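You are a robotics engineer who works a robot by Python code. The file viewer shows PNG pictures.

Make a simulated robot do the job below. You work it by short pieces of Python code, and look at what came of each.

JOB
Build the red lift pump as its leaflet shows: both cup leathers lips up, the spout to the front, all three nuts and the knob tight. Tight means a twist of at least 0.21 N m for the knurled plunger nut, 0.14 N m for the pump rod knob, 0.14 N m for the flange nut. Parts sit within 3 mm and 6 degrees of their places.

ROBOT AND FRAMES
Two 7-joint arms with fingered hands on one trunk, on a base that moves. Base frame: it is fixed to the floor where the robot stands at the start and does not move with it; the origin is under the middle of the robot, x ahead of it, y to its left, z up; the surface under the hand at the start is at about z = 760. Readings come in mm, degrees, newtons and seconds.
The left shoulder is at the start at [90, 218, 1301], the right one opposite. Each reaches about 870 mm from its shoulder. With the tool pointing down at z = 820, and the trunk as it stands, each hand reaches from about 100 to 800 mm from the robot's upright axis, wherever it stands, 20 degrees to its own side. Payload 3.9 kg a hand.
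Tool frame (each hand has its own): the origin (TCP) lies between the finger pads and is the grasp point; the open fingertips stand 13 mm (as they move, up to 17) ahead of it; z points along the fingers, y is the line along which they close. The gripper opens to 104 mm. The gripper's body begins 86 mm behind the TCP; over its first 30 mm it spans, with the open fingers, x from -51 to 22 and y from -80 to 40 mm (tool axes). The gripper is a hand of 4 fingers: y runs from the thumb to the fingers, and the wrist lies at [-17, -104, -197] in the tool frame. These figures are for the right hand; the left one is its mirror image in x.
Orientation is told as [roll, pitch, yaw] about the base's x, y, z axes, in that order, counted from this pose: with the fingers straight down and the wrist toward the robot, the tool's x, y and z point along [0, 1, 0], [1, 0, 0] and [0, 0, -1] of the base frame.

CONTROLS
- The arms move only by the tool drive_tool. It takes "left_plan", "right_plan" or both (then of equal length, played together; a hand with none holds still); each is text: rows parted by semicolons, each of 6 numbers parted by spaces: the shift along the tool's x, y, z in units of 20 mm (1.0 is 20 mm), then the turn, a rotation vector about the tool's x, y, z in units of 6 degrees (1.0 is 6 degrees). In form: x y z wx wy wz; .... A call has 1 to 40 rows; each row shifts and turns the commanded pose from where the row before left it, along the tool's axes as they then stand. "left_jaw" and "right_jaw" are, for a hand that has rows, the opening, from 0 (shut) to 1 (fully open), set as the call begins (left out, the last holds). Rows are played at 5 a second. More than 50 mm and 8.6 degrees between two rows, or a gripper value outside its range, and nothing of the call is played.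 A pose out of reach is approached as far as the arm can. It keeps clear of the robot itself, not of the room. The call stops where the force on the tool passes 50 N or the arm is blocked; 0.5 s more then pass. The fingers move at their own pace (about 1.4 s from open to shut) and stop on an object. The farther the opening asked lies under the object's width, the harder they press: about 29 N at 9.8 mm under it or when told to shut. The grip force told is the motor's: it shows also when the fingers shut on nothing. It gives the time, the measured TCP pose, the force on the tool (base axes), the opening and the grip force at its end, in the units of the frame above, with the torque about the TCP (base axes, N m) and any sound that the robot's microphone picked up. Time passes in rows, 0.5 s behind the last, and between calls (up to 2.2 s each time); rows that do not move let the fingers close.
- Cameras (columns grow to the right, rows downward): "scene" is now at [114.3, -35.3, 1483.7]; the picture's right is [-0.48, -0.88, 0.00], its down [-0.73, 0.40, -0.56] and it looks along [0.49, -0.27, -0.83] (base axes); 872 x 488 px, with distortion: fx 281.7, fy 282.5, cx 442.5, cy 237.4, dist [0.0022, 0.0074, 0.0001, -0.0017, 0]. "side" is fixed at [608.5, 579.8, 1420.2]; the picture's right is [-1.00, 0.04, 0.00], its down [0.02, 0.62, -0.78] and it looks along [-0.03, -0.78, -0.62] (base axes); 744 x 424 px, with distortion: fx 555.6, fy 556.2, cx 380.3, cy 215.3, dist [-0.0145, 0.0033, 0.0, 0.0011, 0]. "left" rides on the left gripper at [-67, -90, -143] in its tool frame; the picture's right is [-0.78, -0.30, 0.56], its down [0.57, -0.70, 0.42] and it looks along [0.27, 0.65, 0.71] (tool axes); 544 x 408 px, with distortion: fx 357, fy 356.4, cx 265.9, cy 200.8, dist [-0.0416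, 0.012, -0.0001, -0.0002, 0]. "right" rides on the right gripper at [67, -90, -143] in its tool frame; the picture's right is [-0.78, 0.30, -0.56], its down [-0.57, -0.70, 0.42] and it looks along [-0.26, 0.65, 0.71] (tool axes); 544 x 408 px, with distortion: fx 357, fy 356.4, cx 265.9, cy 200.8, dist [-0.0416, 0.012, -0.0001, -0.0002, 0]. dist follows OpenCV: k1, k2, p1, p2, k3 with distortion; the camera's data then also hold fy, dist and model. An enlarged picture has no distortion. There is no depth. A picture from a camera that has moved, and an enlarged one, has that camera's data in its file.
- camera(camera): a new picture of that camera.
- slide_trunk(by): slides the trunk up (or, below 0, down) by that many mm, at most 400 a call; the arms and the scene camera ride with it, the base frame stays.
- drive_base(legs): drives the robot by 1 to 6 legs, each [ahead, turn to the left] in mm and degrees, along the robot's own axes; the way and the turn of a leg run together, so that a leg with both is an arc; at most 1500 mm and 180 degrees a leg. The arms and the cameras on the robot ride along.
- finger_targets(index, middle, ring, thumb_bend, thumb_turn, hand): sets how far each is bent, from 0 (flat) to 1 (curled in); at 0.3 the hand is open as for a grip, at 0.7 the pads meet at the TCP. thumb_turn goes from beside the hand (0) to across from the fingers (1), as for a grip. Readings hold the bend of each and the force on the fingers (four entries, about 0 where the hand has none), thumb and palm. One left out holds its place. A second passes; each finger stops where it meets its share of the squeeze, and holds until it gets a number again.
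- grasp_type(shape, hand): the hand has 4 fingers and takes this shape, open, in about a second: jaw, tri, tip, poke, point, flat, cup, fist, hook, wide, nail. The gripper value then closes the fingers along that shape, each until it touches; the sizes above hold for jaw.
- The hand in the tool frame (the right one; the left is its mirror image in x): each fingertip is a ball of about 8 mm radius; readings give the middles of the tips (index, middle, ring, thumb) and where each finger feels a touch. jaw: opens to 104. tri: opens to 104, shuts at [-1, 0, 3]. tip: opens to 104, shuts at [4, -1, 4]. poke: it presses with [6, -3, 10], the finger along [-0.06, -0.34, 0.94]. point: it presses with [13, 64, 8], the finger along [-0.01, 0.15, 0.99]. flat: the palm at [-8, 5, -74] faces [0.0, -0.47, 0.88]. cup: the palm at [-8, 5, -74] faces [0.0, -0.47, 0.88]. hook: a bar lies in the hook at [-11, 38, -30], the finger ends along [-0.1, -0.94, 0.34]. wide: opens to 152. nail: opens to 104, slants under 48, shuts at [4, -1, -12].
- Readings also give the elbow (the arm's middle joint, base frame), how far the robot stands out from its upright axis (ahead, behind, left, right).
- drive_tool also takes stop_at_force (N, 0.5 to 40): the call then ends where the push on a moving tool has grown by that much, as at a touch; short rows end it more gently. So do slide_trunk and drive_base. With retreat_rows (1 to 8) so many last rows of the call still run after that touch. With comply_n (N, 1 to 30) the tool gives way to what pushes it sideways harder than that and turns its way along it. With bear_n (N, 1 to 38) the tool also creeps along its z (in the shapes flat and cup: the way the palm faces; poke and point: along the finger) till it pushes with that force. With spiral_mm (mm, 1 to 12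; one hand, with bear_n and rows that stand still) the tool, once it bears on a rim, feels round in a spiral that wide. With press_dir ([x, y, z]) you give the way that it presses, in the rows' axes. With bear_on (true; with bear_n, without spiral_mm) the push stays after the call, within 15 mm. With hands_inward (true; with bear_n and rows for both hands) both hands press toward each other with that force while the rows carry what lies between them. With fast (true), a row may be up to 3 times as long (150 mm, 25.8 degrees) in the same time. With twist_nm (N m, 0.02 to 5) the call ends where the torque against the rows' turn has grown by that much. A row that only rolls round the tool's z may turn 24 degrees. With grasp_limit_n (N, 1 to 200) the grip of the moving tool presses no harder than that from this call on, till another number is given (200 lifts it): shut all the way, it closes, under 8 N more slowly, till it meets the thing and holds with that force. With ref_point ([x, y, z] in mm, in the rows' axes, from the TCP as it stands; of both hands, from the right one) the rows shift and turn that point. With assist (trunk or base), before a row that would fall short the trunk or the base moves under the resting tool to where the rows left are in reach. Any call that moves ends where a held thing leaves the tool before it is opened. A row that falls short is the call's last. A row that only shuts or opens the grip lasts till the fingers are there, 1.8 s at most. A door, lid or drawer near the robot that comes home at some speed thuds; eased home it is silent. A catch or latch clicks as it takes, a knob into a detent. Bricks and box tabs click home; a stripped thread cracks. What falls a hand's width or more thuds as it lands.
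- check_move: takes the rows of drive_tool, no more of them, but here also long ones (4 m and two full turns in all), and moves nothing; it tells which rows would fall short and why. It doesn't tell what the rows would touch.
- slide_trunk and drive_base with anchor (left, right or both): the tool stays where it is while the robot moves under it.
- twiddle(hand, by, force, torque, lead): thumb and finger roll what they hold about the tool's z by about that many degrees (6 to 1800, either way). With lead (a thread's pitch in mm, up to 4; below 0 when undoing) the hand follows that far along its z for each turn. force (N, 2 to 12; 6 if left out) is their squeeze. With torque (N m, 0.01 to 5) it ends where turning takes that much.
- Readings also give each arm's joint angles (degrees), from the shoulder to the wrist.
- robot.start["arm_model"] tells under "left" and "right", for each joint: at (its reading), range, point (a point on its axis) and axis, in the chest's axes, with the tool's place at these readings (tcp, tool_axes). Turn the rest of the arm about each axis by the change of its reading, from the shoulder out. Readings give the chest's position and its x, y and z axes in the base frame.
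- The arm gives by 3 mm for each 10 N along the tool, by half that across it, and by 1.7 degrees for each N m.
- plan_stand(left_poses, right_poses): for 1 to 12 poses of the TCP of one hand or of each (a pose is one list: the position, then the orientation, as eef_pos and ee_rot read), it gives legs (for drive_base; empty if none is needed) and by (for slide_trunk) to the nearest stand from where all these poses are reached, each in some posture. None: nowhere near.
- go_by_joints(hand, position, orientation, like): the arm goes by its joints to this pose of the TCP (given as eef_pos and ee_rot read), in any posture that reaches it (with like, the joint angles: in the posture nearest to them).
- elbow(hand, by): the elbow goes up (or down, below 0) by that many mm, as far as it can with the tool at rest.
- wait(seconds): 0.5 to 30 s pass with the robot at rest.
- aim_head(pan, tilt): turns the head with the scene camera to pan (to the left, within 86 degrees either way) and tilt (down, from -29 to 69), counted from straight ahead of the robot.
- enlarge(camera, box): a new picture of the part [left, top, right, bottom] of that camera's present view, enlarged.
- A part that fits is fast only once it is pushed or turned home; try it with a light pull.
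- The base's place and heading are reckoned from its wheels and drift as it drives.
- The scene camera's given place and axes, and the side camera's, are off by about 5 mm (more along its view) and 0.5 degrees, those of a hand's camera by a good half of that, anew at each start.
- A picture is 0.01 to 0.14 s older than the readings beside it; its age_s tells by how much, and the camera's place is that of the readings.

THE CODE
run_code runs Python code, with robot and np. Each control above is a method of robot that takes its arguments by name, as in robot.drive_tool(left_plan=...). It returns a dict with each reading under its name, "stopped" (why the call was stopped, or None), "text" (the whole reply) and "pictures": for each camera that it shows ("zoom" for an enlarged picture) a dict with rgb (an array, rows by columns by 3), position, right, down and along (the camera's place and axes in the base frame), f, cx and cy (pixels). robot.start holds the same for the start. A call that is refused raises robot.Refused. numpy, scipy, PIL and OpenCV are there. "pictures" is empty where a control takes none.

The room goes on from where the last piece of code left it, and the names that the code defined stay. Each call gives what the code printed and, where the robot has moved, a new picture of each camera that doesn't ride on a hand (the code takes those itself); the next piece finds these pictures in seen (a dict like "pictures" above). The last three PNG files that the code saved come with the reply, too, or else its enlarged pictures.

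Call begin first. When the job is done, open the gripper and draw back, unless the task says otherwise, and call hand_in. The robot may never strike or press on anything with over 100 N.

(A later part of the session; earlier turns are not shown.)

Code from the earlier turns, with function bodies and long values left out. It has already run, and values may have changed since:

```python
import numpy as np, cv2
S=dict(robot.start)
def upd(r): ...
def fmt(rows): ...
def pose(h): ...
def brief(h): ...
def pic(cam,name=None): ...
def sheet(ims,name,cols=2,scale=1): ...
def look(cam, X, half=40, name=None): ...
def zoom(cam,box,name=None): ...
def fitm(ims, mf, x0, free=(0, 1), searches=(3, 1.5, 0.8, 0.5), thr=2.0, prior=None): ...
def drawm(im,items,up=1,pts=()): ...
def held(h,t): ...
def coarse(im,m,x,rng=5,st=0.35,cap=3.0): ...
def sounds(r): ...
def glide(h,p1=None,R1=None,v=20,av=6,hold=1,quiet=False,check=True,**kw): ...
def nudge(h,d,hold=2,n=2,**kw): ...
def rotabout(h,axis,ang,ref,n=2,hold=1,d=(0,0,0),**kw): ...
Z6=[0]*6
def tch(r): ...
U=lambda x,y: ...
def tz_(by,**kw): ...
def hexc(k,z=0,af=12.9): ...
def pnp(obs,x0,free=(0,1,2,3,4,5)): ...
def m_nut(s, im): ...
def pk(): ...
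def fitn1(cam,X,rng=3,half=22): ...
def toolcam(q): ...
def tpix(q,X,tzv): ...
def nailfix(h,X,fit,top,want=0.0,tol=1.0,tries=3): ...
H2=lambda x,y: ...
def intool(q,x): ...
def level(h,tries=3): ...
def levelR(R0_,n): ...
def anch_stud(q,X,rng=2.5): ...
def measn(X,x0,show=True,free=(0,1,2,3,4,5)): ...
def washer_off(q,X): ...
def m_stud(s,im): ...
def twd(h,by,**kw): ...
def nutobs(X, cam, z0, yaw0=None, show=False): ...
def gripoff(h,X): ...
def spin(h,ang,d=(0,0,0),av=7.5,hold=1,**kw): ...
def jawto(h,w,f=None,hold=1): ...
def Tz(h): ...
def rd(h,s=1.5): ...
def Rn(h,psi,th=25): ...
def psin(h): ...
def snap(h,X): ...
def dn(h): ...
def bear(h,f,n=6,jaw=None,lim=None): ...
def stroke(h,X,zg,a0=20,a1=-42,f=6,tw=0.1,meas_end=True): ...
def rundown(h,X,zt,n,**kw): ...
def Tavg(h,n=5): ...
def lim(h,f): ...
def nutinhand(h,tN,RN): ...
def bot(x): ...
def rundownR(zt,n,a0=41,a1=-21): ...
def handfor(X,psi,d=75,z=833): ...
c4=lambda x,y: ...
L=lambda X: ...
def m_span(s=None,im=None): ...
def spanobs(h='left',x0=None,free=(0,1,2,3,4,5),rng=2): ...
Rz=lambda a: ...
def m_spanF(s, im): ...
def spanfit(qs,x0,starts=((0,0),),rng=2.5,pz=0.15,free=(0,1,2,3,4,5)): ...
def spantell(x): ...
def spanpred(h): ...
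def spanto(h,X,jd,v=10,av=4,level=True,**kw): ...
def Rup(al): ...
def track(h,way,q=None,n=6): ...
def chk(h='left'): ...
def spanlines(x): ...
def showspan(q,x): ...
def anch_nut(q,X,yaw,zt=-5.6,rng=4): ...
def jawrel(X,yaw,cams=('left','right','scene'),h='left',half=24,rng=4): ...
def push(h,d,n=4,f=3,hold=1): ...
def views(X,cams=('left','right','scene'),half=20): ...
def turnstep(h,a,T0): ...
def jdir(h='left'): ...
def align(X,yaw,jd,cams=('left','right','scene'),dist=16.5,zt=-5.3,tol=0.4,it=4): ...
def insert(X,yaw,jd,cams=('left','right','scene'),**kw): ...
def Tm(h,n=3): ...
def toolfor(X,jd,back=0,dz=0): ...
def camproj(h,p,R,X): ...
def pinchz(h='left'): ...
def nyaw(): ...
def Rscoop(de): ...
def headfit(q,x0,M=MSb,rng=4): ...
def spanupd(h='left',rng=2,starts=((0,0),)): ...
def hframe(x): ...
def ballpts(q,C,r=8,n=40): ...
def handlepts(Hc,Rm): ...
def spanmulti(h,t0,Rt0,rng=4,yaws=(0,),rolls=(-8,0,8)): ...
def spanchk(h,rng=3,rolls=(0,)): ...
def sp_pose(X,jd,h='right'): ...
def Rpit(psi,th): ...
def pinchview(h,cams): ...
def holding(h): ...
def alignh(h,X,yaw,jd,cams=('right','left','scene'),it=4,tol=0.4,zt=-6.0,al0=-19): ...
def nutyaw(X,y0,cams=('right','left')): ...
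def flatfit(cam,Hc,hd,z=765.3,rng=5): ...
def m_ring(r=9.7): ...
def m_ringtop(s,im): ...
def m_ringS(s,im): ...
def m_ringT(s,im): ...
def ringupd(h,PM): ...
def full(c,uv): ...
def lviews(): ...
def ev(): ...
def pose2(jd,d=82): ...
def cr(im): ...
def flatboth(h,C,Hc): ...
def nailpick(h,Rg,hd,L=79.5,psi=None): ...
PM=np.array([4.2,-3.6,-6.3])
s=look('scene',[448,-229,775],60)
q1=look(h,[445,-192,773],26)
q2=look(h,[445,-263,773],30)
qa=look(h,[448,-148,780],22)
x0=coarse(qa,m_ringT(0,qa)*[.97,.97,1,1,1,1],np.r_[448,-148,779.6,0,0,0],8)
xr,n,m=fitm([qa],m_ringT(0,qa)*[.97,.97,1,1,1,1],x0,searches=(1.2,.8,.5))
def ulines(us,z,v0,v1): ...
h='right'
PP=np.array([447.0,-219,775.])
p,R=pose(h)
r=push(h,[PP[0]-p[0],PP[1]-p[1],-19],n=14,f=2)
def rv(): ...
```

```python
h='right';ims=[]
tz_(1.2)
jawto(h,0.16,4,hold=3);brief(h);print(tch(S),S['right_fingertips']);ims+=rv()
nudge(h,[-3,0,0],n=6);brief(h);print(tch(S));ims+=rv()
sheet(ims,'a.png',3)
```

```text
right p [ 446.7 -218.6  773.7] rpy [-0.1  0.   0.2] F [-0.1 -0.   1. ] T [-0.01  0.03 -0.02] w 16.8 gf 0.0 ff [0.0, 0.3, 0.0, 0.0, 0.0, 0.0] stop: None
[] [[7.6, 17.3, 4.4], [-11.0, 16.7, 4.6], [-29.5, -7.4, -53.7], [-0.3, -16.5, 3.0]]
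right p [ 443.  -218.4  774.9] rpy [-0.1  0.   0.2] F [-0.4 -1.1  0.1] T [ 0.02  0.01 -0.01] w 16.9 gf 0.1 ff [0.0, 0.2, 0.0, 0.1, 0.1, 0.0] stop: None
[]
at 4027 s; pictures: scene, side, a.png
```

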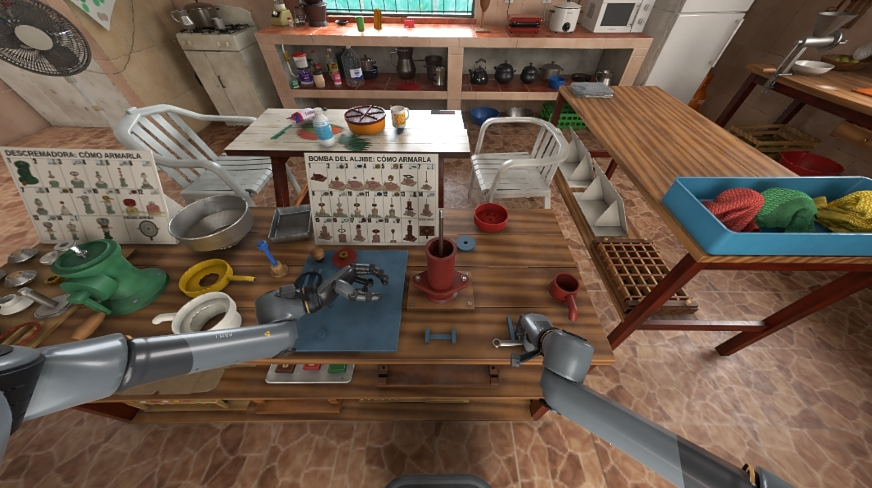

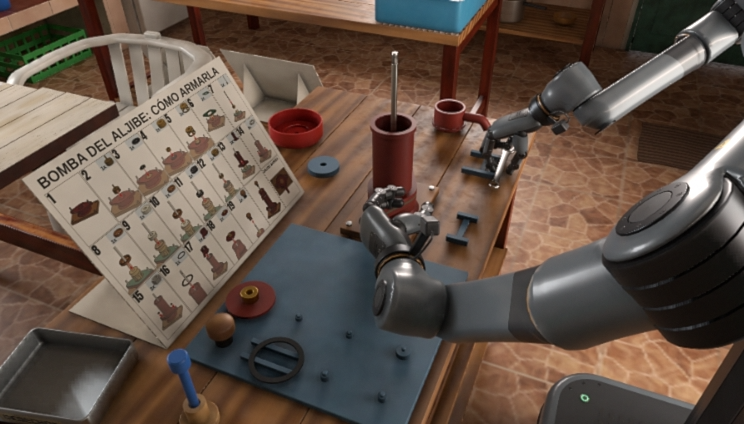

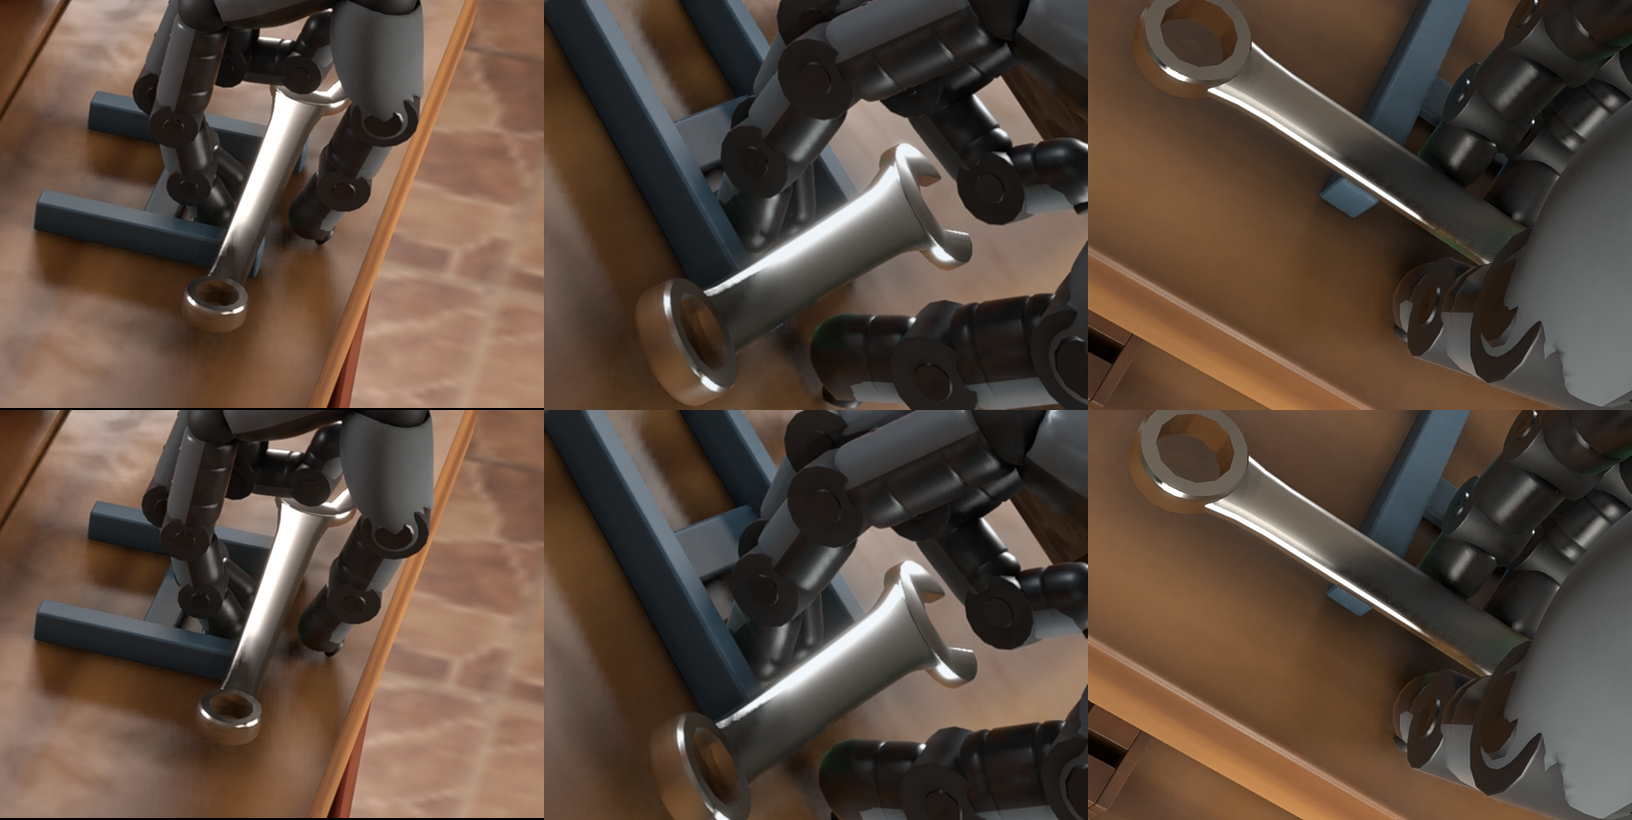

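```python
h='right';ims=[]
nudge(h,[-2,0,-0.8],n=6);brief(h);print(tch(S));ims+=rv()
nudge(h,[-1.5,0,0],n=6);brief(h);print(tch(S));ims+=rv()
sheet(ims,'a.png',3)
```

```text
right p [ 440.9 -217.4  773.4] rpy [-0.1  0.   0.2] F [-0.3  0.4 -0.2] T [0.   0.02 0.01] w 16.9 gf 0.0 ff [0.0, 0.1, 0.0, 0.0, 0.1, 0.1] stop: None
[]
right p [ 439.3 -217.5  772.7] rpy [-0.1  0.   0.2] F [0.1 0.  0. ] T [0.01 0.   0.02] w 16.9 gf 0.2 ff [0.0, 0.1, 0.0, 0.0, 0.0, 0.0] stop: None
[]
at 4030 s; pictures: scene, side, a.png
```

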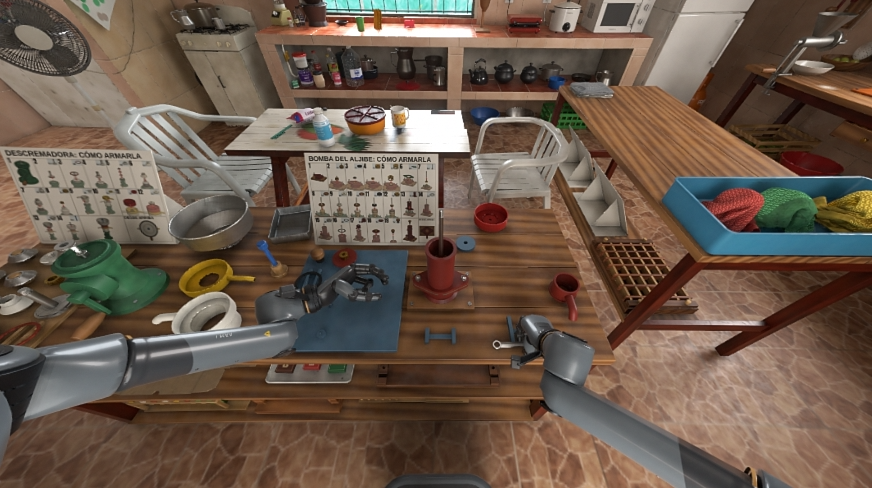

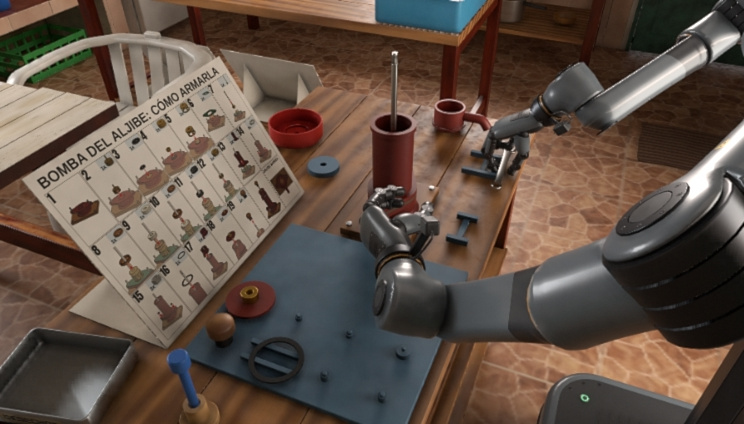

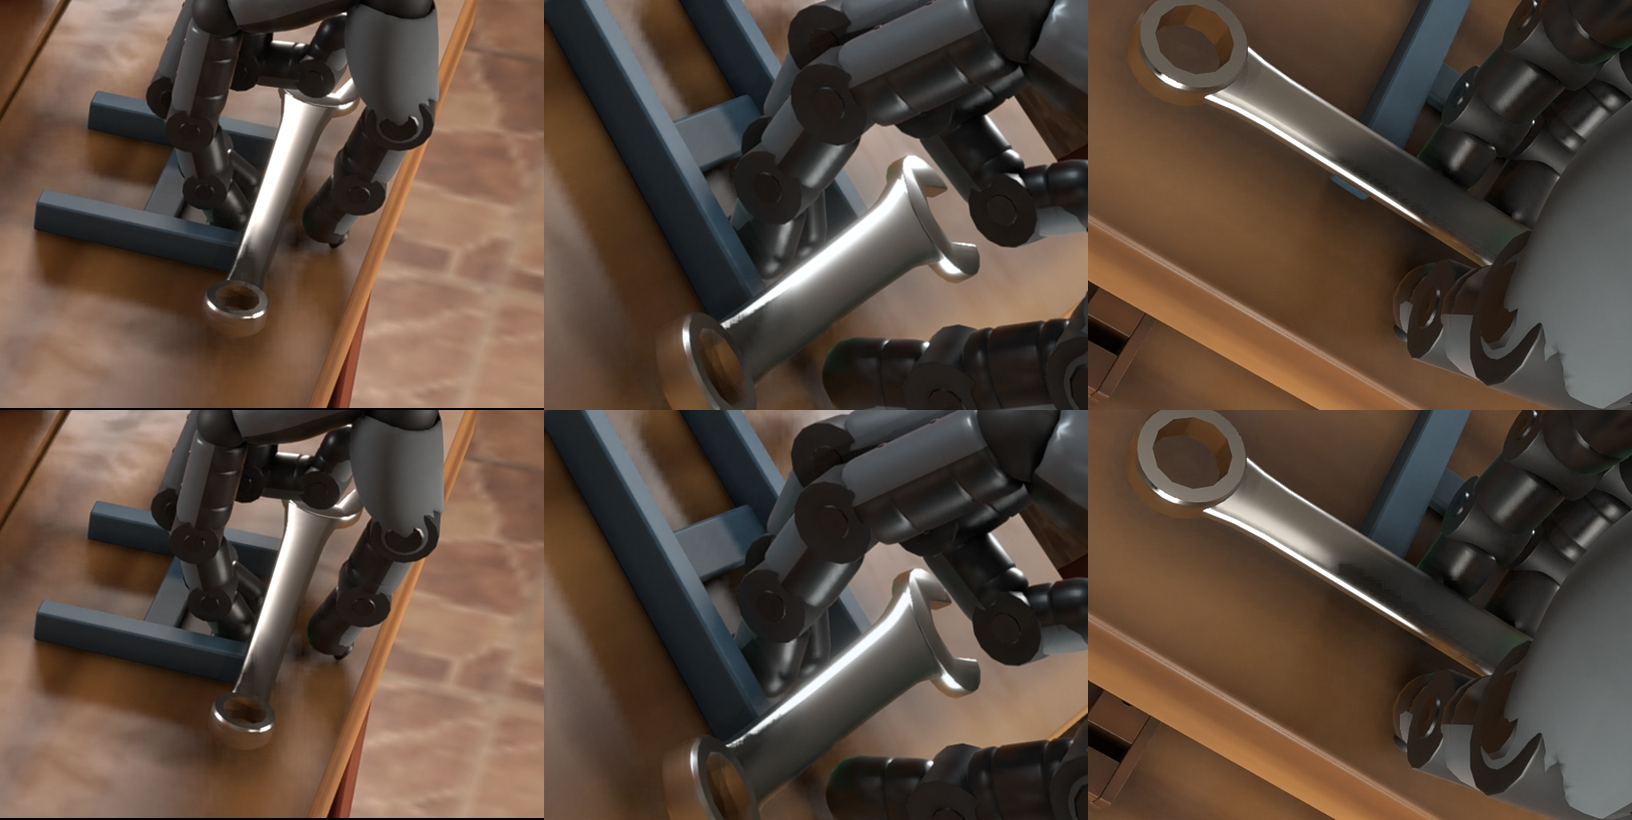

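```python
h='right';ims=[]
nudge(h,[-1.0,0,0.7],n=5);brief(h);print(tch(S));ims+=rv()
sheet(ims,'a.png',3)
```

```text
right p [ 439.3 -218.7  773.8] rpy [-0.1  0.   0.2] F [-0.1 -0.2  0.6] T [-0.01 -0.01 -0.02] w 17.0 gf 0.1 ff [0.1, 0.0, 0.1, 0.0, 0.2, 0.1] stop: None
[]
at 4032 s; pictures: scene, side, a.png
```

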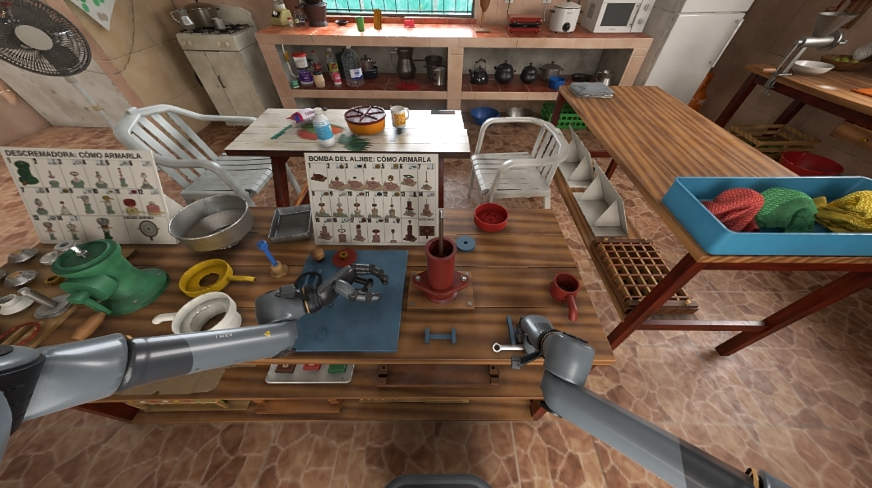

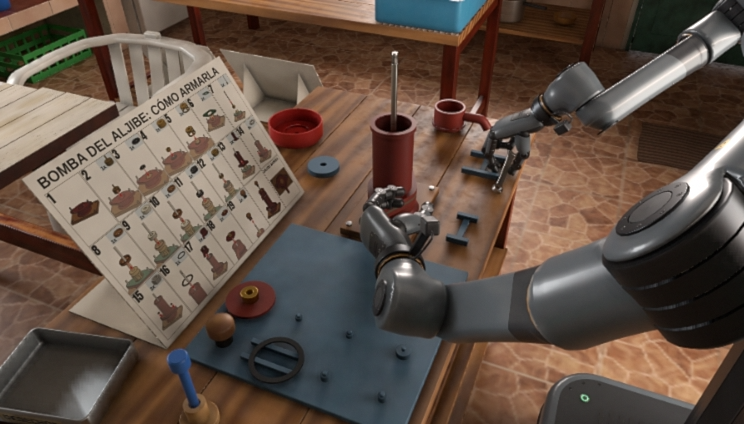

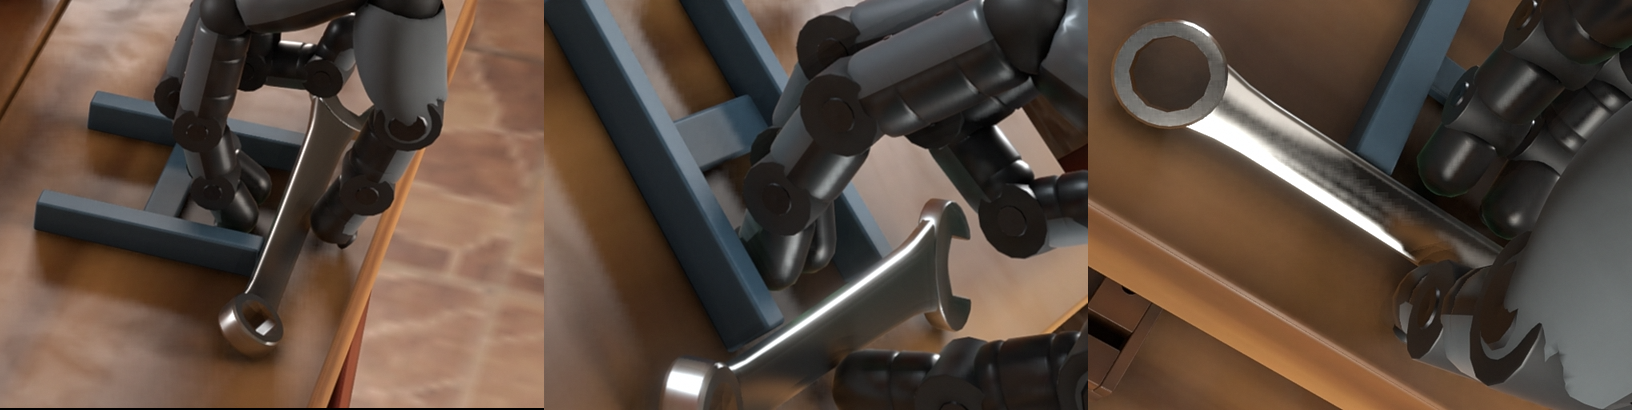

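```python
h='right';ims=[];R=pose(h)[1]
for w,du in ((0.10,-2.5),(0.05,-2.0),(0.02,0)):
    r=upd(robot.drive_tool(right_plan=fmt([np.r_[R.T@np.array([du/2,0,0])/20,0,0,0]]*2+[Z6]*3),right_jaw=w,grasp_limit_n=4));sounds(r)
    print(pose(h)[0].round(1),S['right_gripper_width'],tch(S),S['right_finger forces']);ims+=rv()
sheet(ims,'a.png',3)
```

```text
[ 436.8 -219.1  774. ] 15.1 ['right_touch: [-, -, -, [-0.6, -6.9, 5.9]]'] [0.1, 0.0, 0.0, 0.0, 1.1, 0.1]
[ 433.5 -219.1  773.7] 15.1 ['right_touch: [[8.0, 6.1, 2.2], [-11.0, 6.1, 0.8], -, [-0.5, -5.7, 5.9]]'] [0.5, 0.5, 0.0, 0.0, 0.9, 0.0]
[ 433.5 -219.1  773.7] 15.1 ['right_touch: [[8.0, 5.7, 1.3], [-10.9, 6.3, 1.5], -, [-0.2, -6.7, 6.3]]'] [0.5, 0.5, 0.1, 0.0, 0.8, 0.1]
at 4035 s; pictures: scene, side, a.png
```

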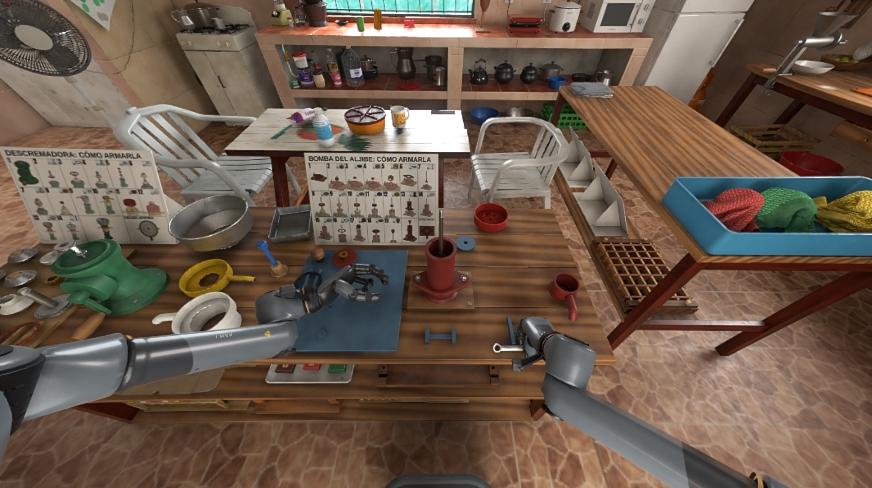

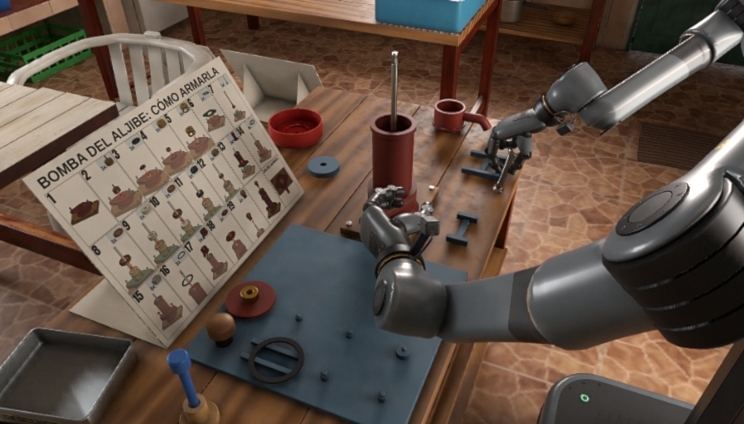

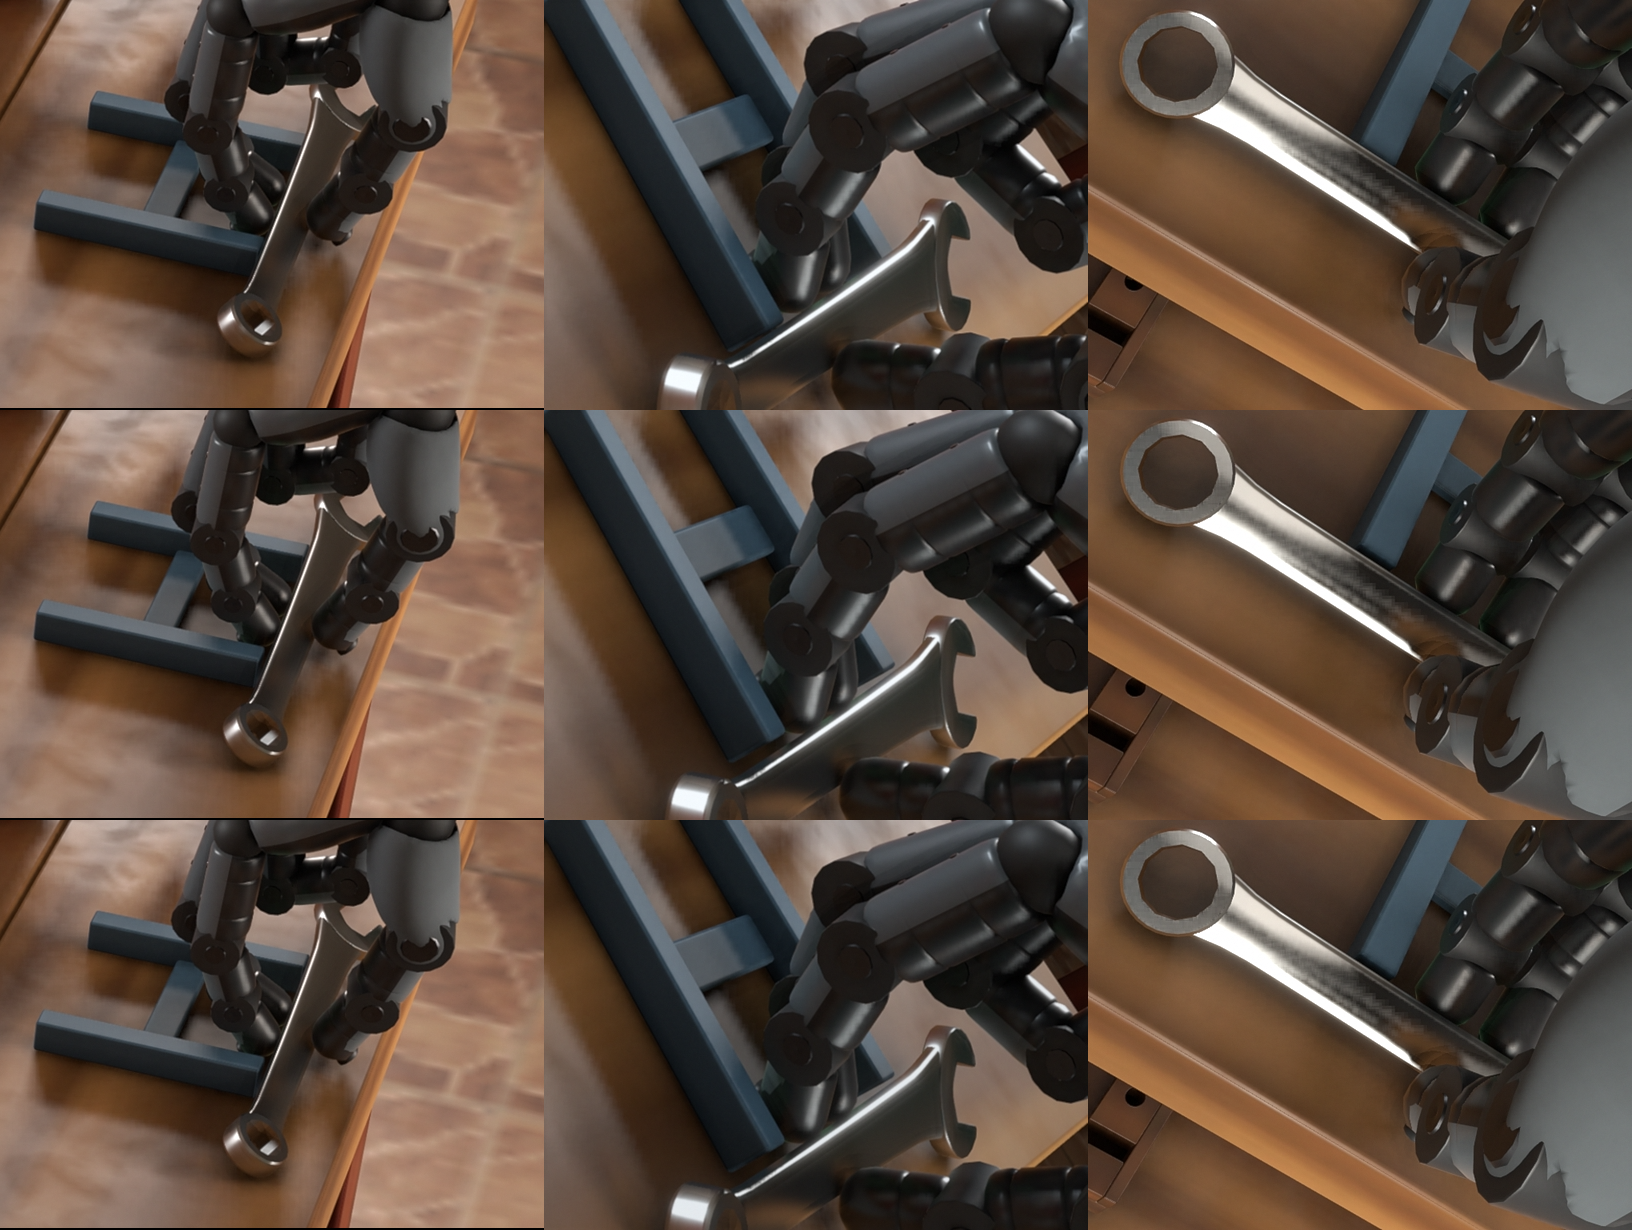

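```python
h='right';ims=[]
for k in range(3):
    r=push(h,[2.5,0,0],n=5,f=3,hold=2);print(S['right_fingertips'],tch(S));ims+=rv()
    if S['right_gripper_width']<8 or r.get('stopped'): break
sheet(ims,'a.png',3)
```

```text
right p [ 437.3 -219.5  773.4] rpy [-0.1  0.   0.2] F [-1.9  0.3  1.3] T [0.02 0.04 0.02] w 14.4 gf 3.7 ff [0.0, 0.1, 0.0, 0.0, 2.3, 0.0] stop: None
[[7.9, 13.1, 2.7], [-10.5, 13.9, 2.5], [-29.8, -5.6, -61.8], [-0.3, -12.0, 1.7]] ['right_touch: [-, -, -, [0.2, -8.1, 5.4]]']
right p [ 437.5 -220.   773.9] rpy [-0.1  0.   0.2] F [-1.5 -0.3  1.5] T [-0.02  0.    0.01] w 14.2 gf 4.5 ff [0.0, 0.0, 0.0, 0.1, 1.7, 0.0] stop: stopped in row 3 (right hand): the held thing left the tool; the commanded pose is now the measured one
[[8.2, 12.1, 3.3], [-10.5, 13.9, 2.5], [-29.8, -5.6, -61.8], [-0.3, -12.0, 1.7]] ['right_touch: [-, -, -, [0.5, -6.7, 5.7]]']
at 4038 s; pictures: scene, side, a.png
```

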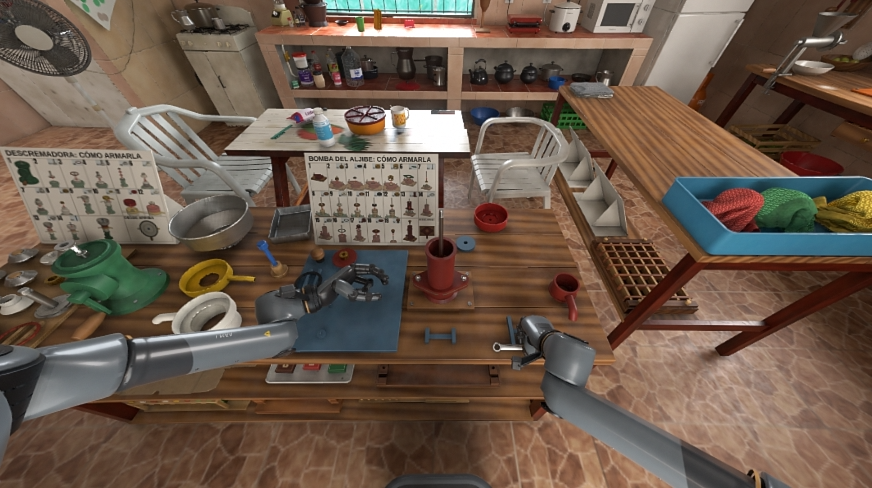

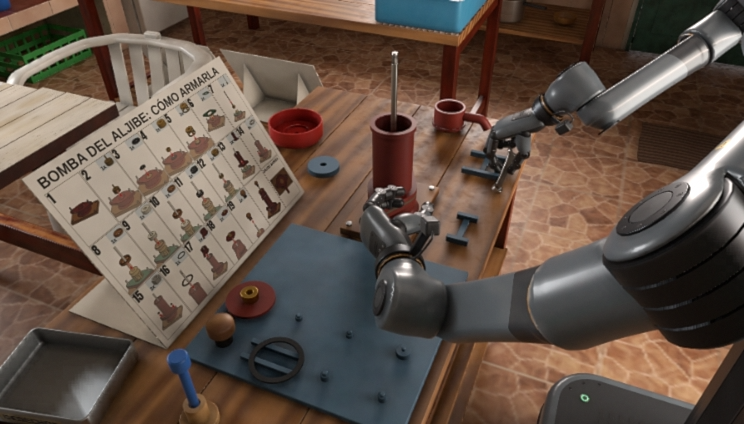

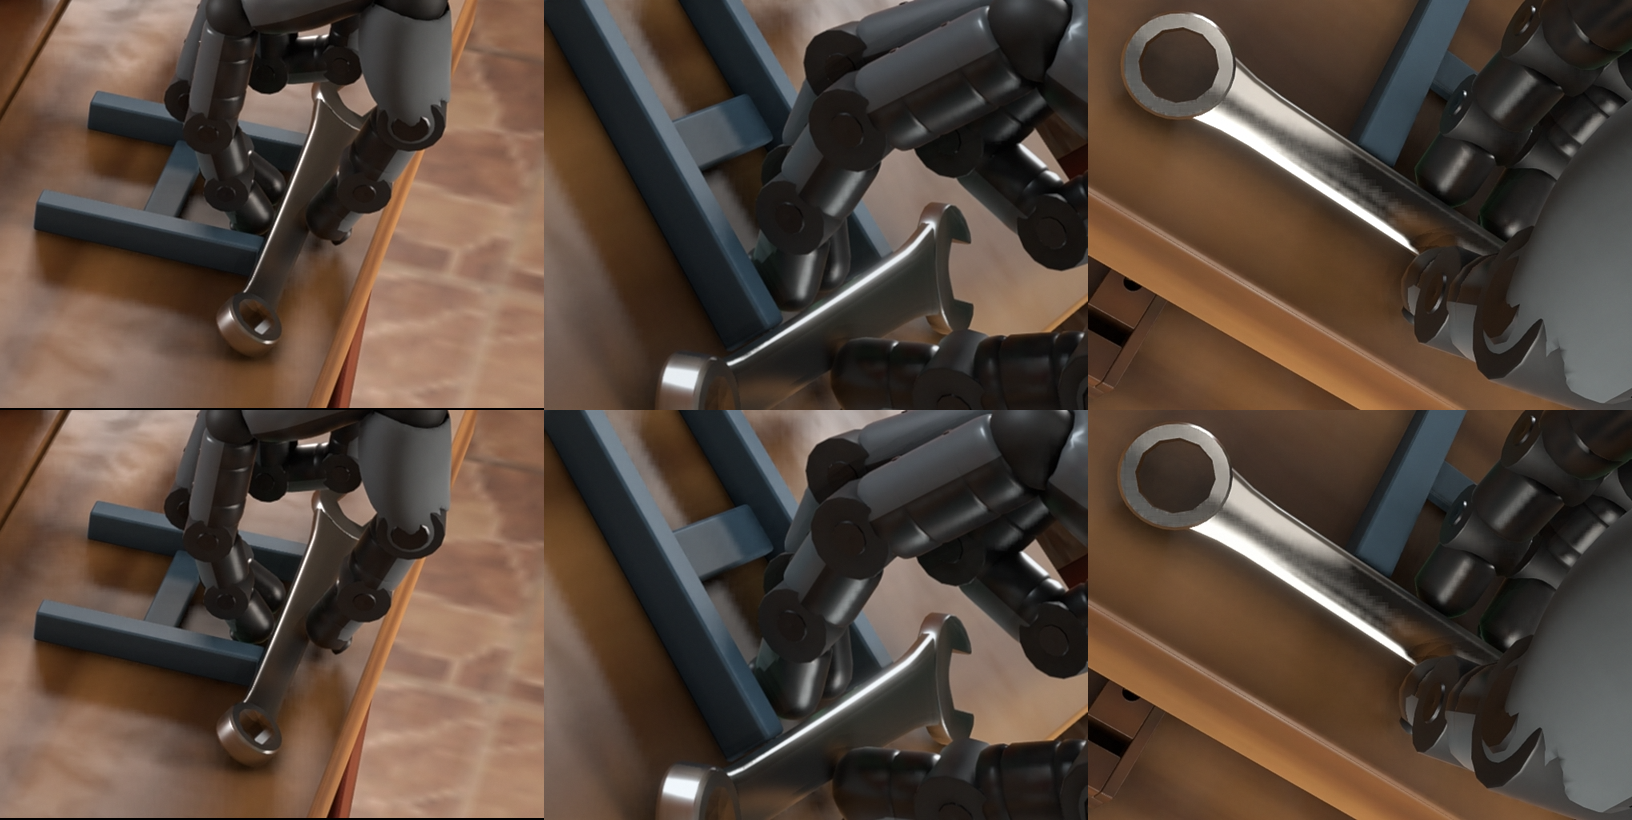

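```python
h='right';ims=[]
nudge(h,[-2,0,0],n=4);jawto(h,0.02,4,hold=2);print(pose(h)[0].round(1),S['right_gripper_width'],tch(S),S['right_finger forces'],S['right_fingertips'])
for k in range(3):
    nudge(h,[-0.5,0,2],n=4);print(pose(h)[0].round(1),S['right_gripper_width'],tch(S),S['right_finger forces']);ims+=rv()
    if S['right_gripper_width']<7: break
sheet(ims,'a.png',3)
```

```text
[ 436.3 -218.6  775.4] 10.2 ['right_touch: [[7.8, 4.6, 2.7], [-11.0, 5.3, 3.1], -, [-0.4, -6.3, 6.2]]'] [1.9, 1.4, 0.0, 0.0, 3.4, 0.0] [[8.0, 12.2, 3.3], [-11.0, 12.0, 2.6], [-29.8, -5.6, -61.8], [-0.8, -11.9, 2.5]]
[ 434.8 -219.2  776.7] 9.9 ['right_touch: [[8.7, 4.7, 3.2], [-10.7, 5.0, 2.5], -, [-0.5, -6.8, 8.3]]'] [1.3, 0.8, 0.0, 0.0, 2.2, 0.0]
[ 434.7 -219.8  779.2] 6.4 ['right_touch: [[8.6, 3.4, 4.0], [-11.3, 2.9, 3.4], -, [-0.1, -4.9, 6.9]]'] [1.4, 0.7, 0.0, 0.0, 2.1, 0.0]
at 4045 s; pictures: scene, side, a.png
```

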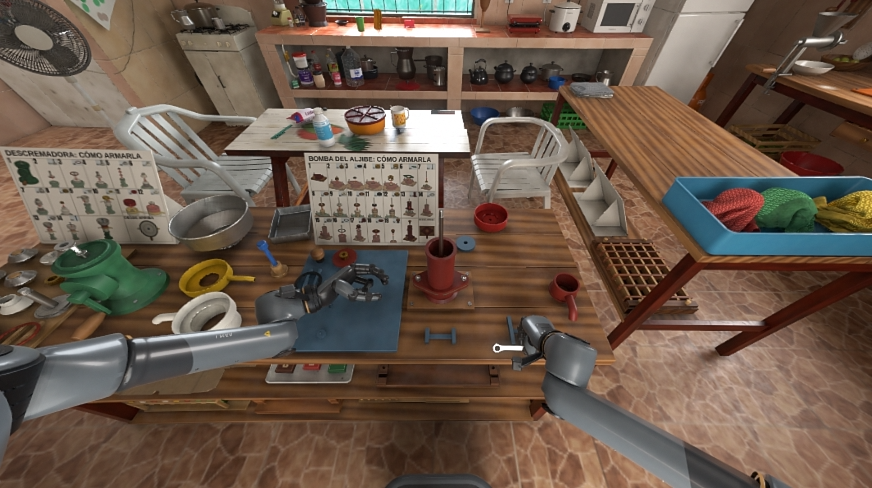

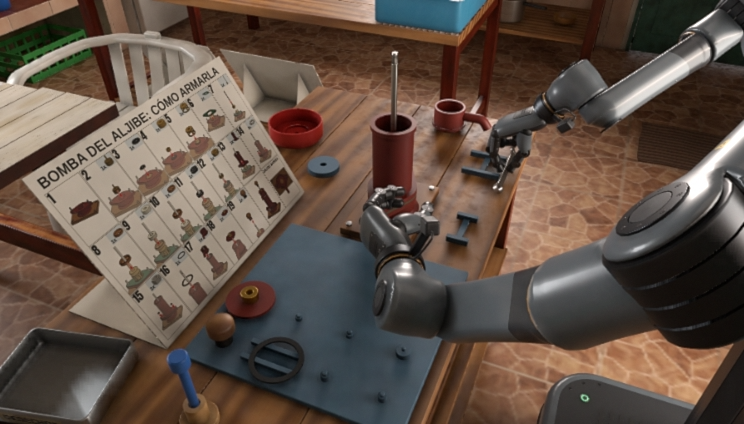

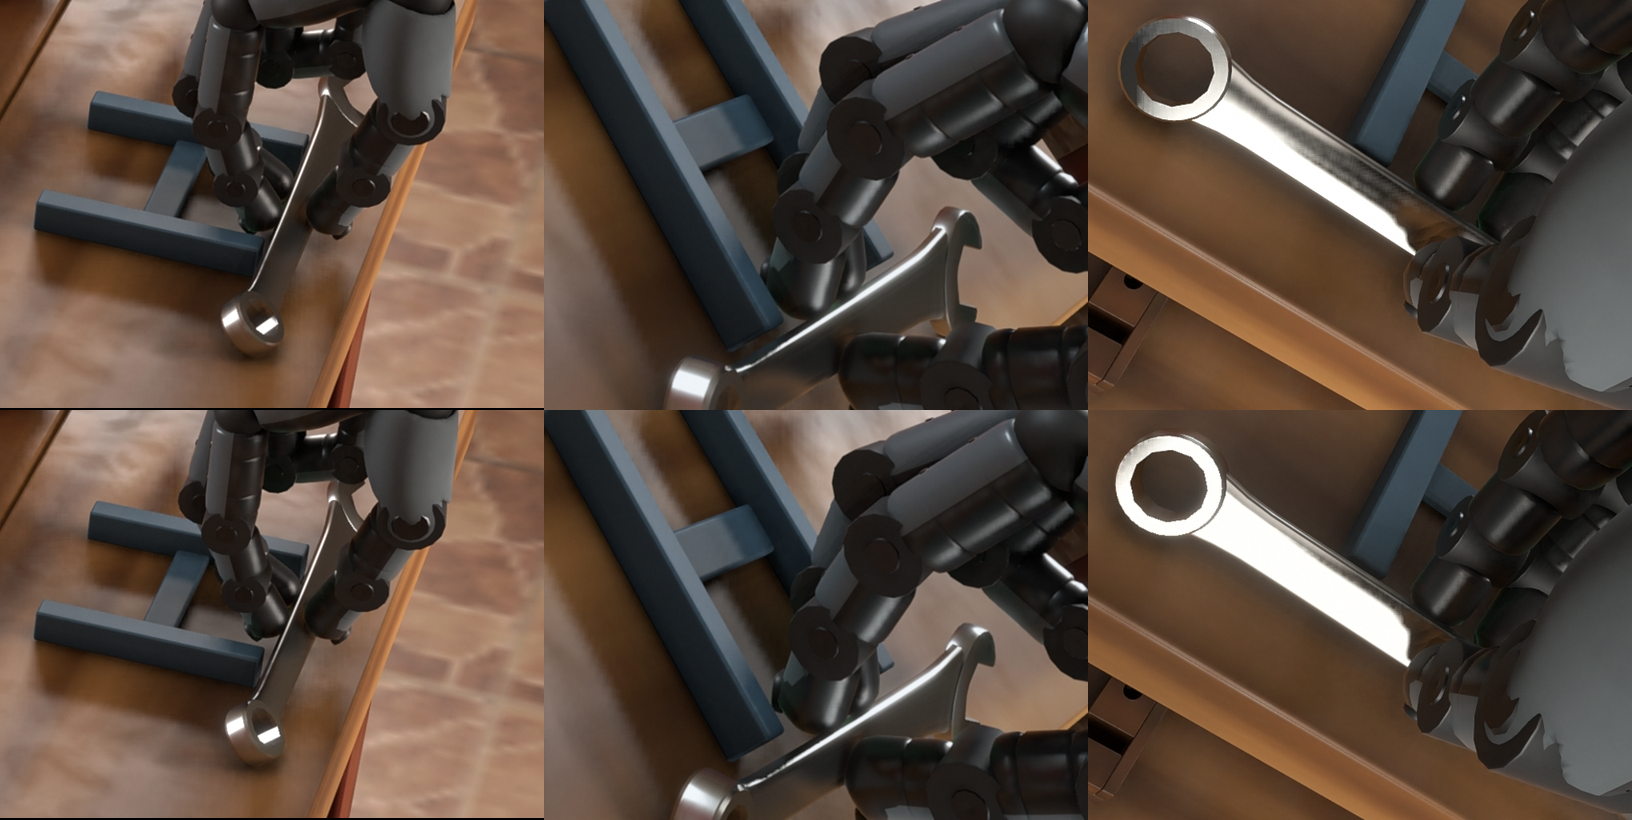

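```python
h='right';ims=[]
for k in range(3):
    nudge(h,[-0.7,0,1.0],n=4,hold=3);print(pose(h)[0].round(1),S['right_gripper_width'],tch(S),S['right_finger forces'],S['right_fingertips'][0],S['right_fingertips'][3]);ims+=rv()
    if S['right_gripper_width']<4.5: break
sheet(ims,'a.png',3)
```

```text
[ 435.1 -218.7  779.9] 6.7 ['right_touch: [[7.3, 3.3, 3.0], [-11.3, 3.4, 1.4], -, [0.2, -3.4, 7.4]]'] [1.3, 0.9, 0.0, 0.0, 2.0, 0.0] [7.7, 9.4, 4.2] [0.6, -9.9, 2.3]
[ 433.7 -218.5  780.4] 6.8 ['right_touch: [[8.5, 3.0, 3.6], [-11.3, 3.1, 3.7], -, [-0.4, -3.4, 5.6]]'] [1.2, 0.6, 0.0, 0.0, 1.9, 0.0] [8.2, 8.6, 3.1] [0.6, -9.9, 2.3]
[ 432.9 -218.7  780.4] 6.8 ['right_touch: [[8.4, 3.4, 3.2], [-10.9, 3.2, 3.1], -, [0.3, -4.3, 6.2]]'] [1.2, 0.6, 0.0, 0.0, 1.6, 0.0] [8.2, 8.6, 3.1] [0.6, -9.9, 2.3]
at 4049 s; pictures: scene, side, a.png
```

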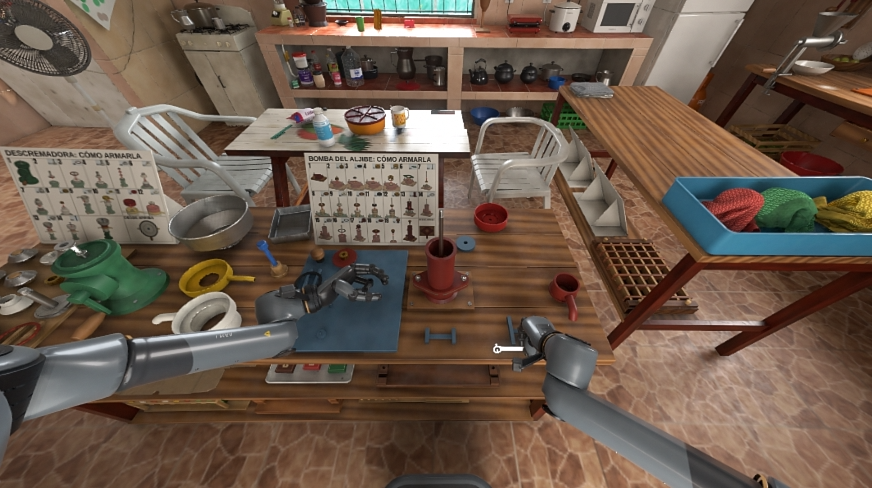

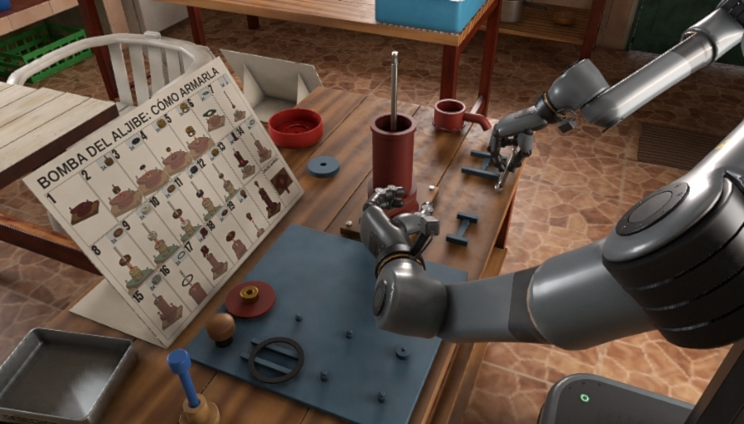

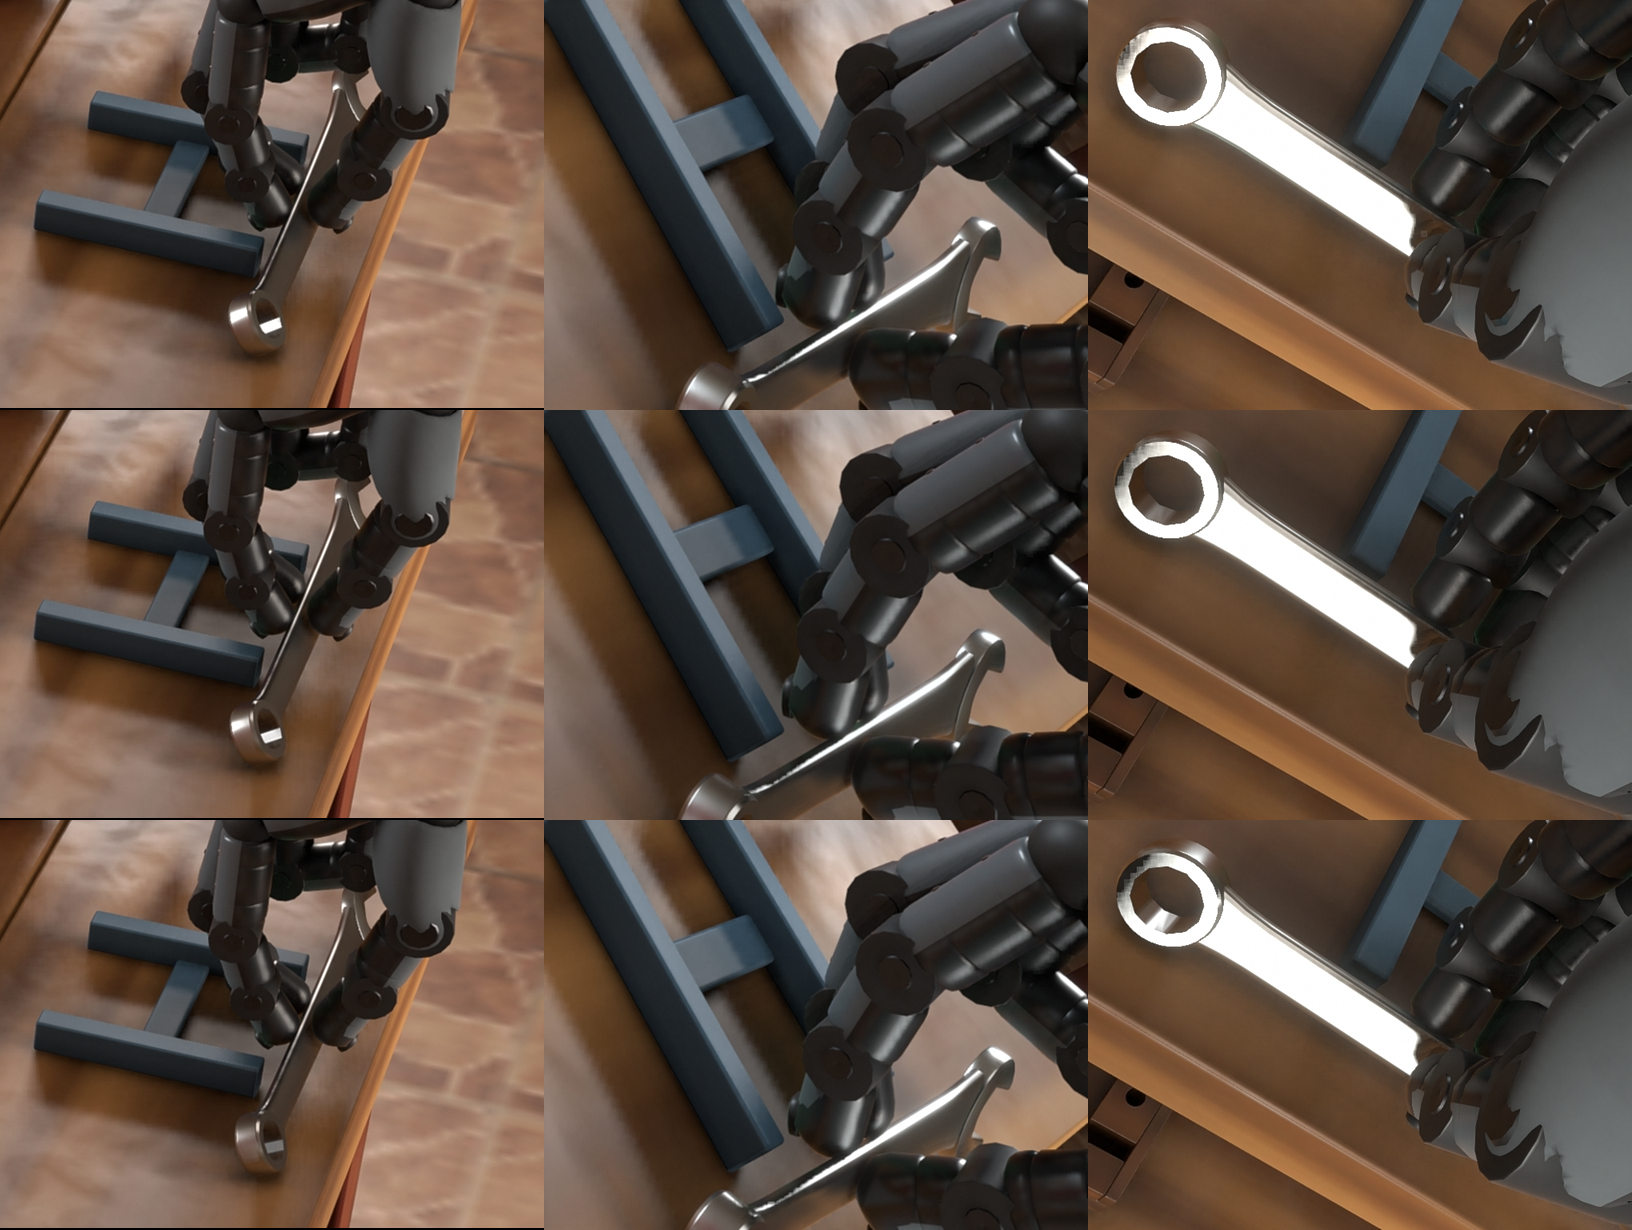

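```python
h='right';ims=[]
r=rotabout(h,[0,1,0],-24,[0,0,4],n=12,hold=2,d=[0.5,0,1.5],stop_at_force=3);brief(h);print(tch(S));ims+=rv()
sheet(ims,'a.png',3)
```

```text
right p [ 430.9 -218.2  783.6] rpy [ -0.2 -23.7   0.2] F [ 0.7 -0.5  0.7] T [-0.03  0.01 -0.01] w 4.7 gf 4.1 ff [1.4, 1.0, 0.1, 0.0, 1.8, 0.0] stop: None
['right_touch: [[7.0, 2.3, 4.5], [-10.9, 1.7, 3.8], -, [0.8, -1.5, 6.3]]']
at 4052 s; pictures: scene, side, a.png
```

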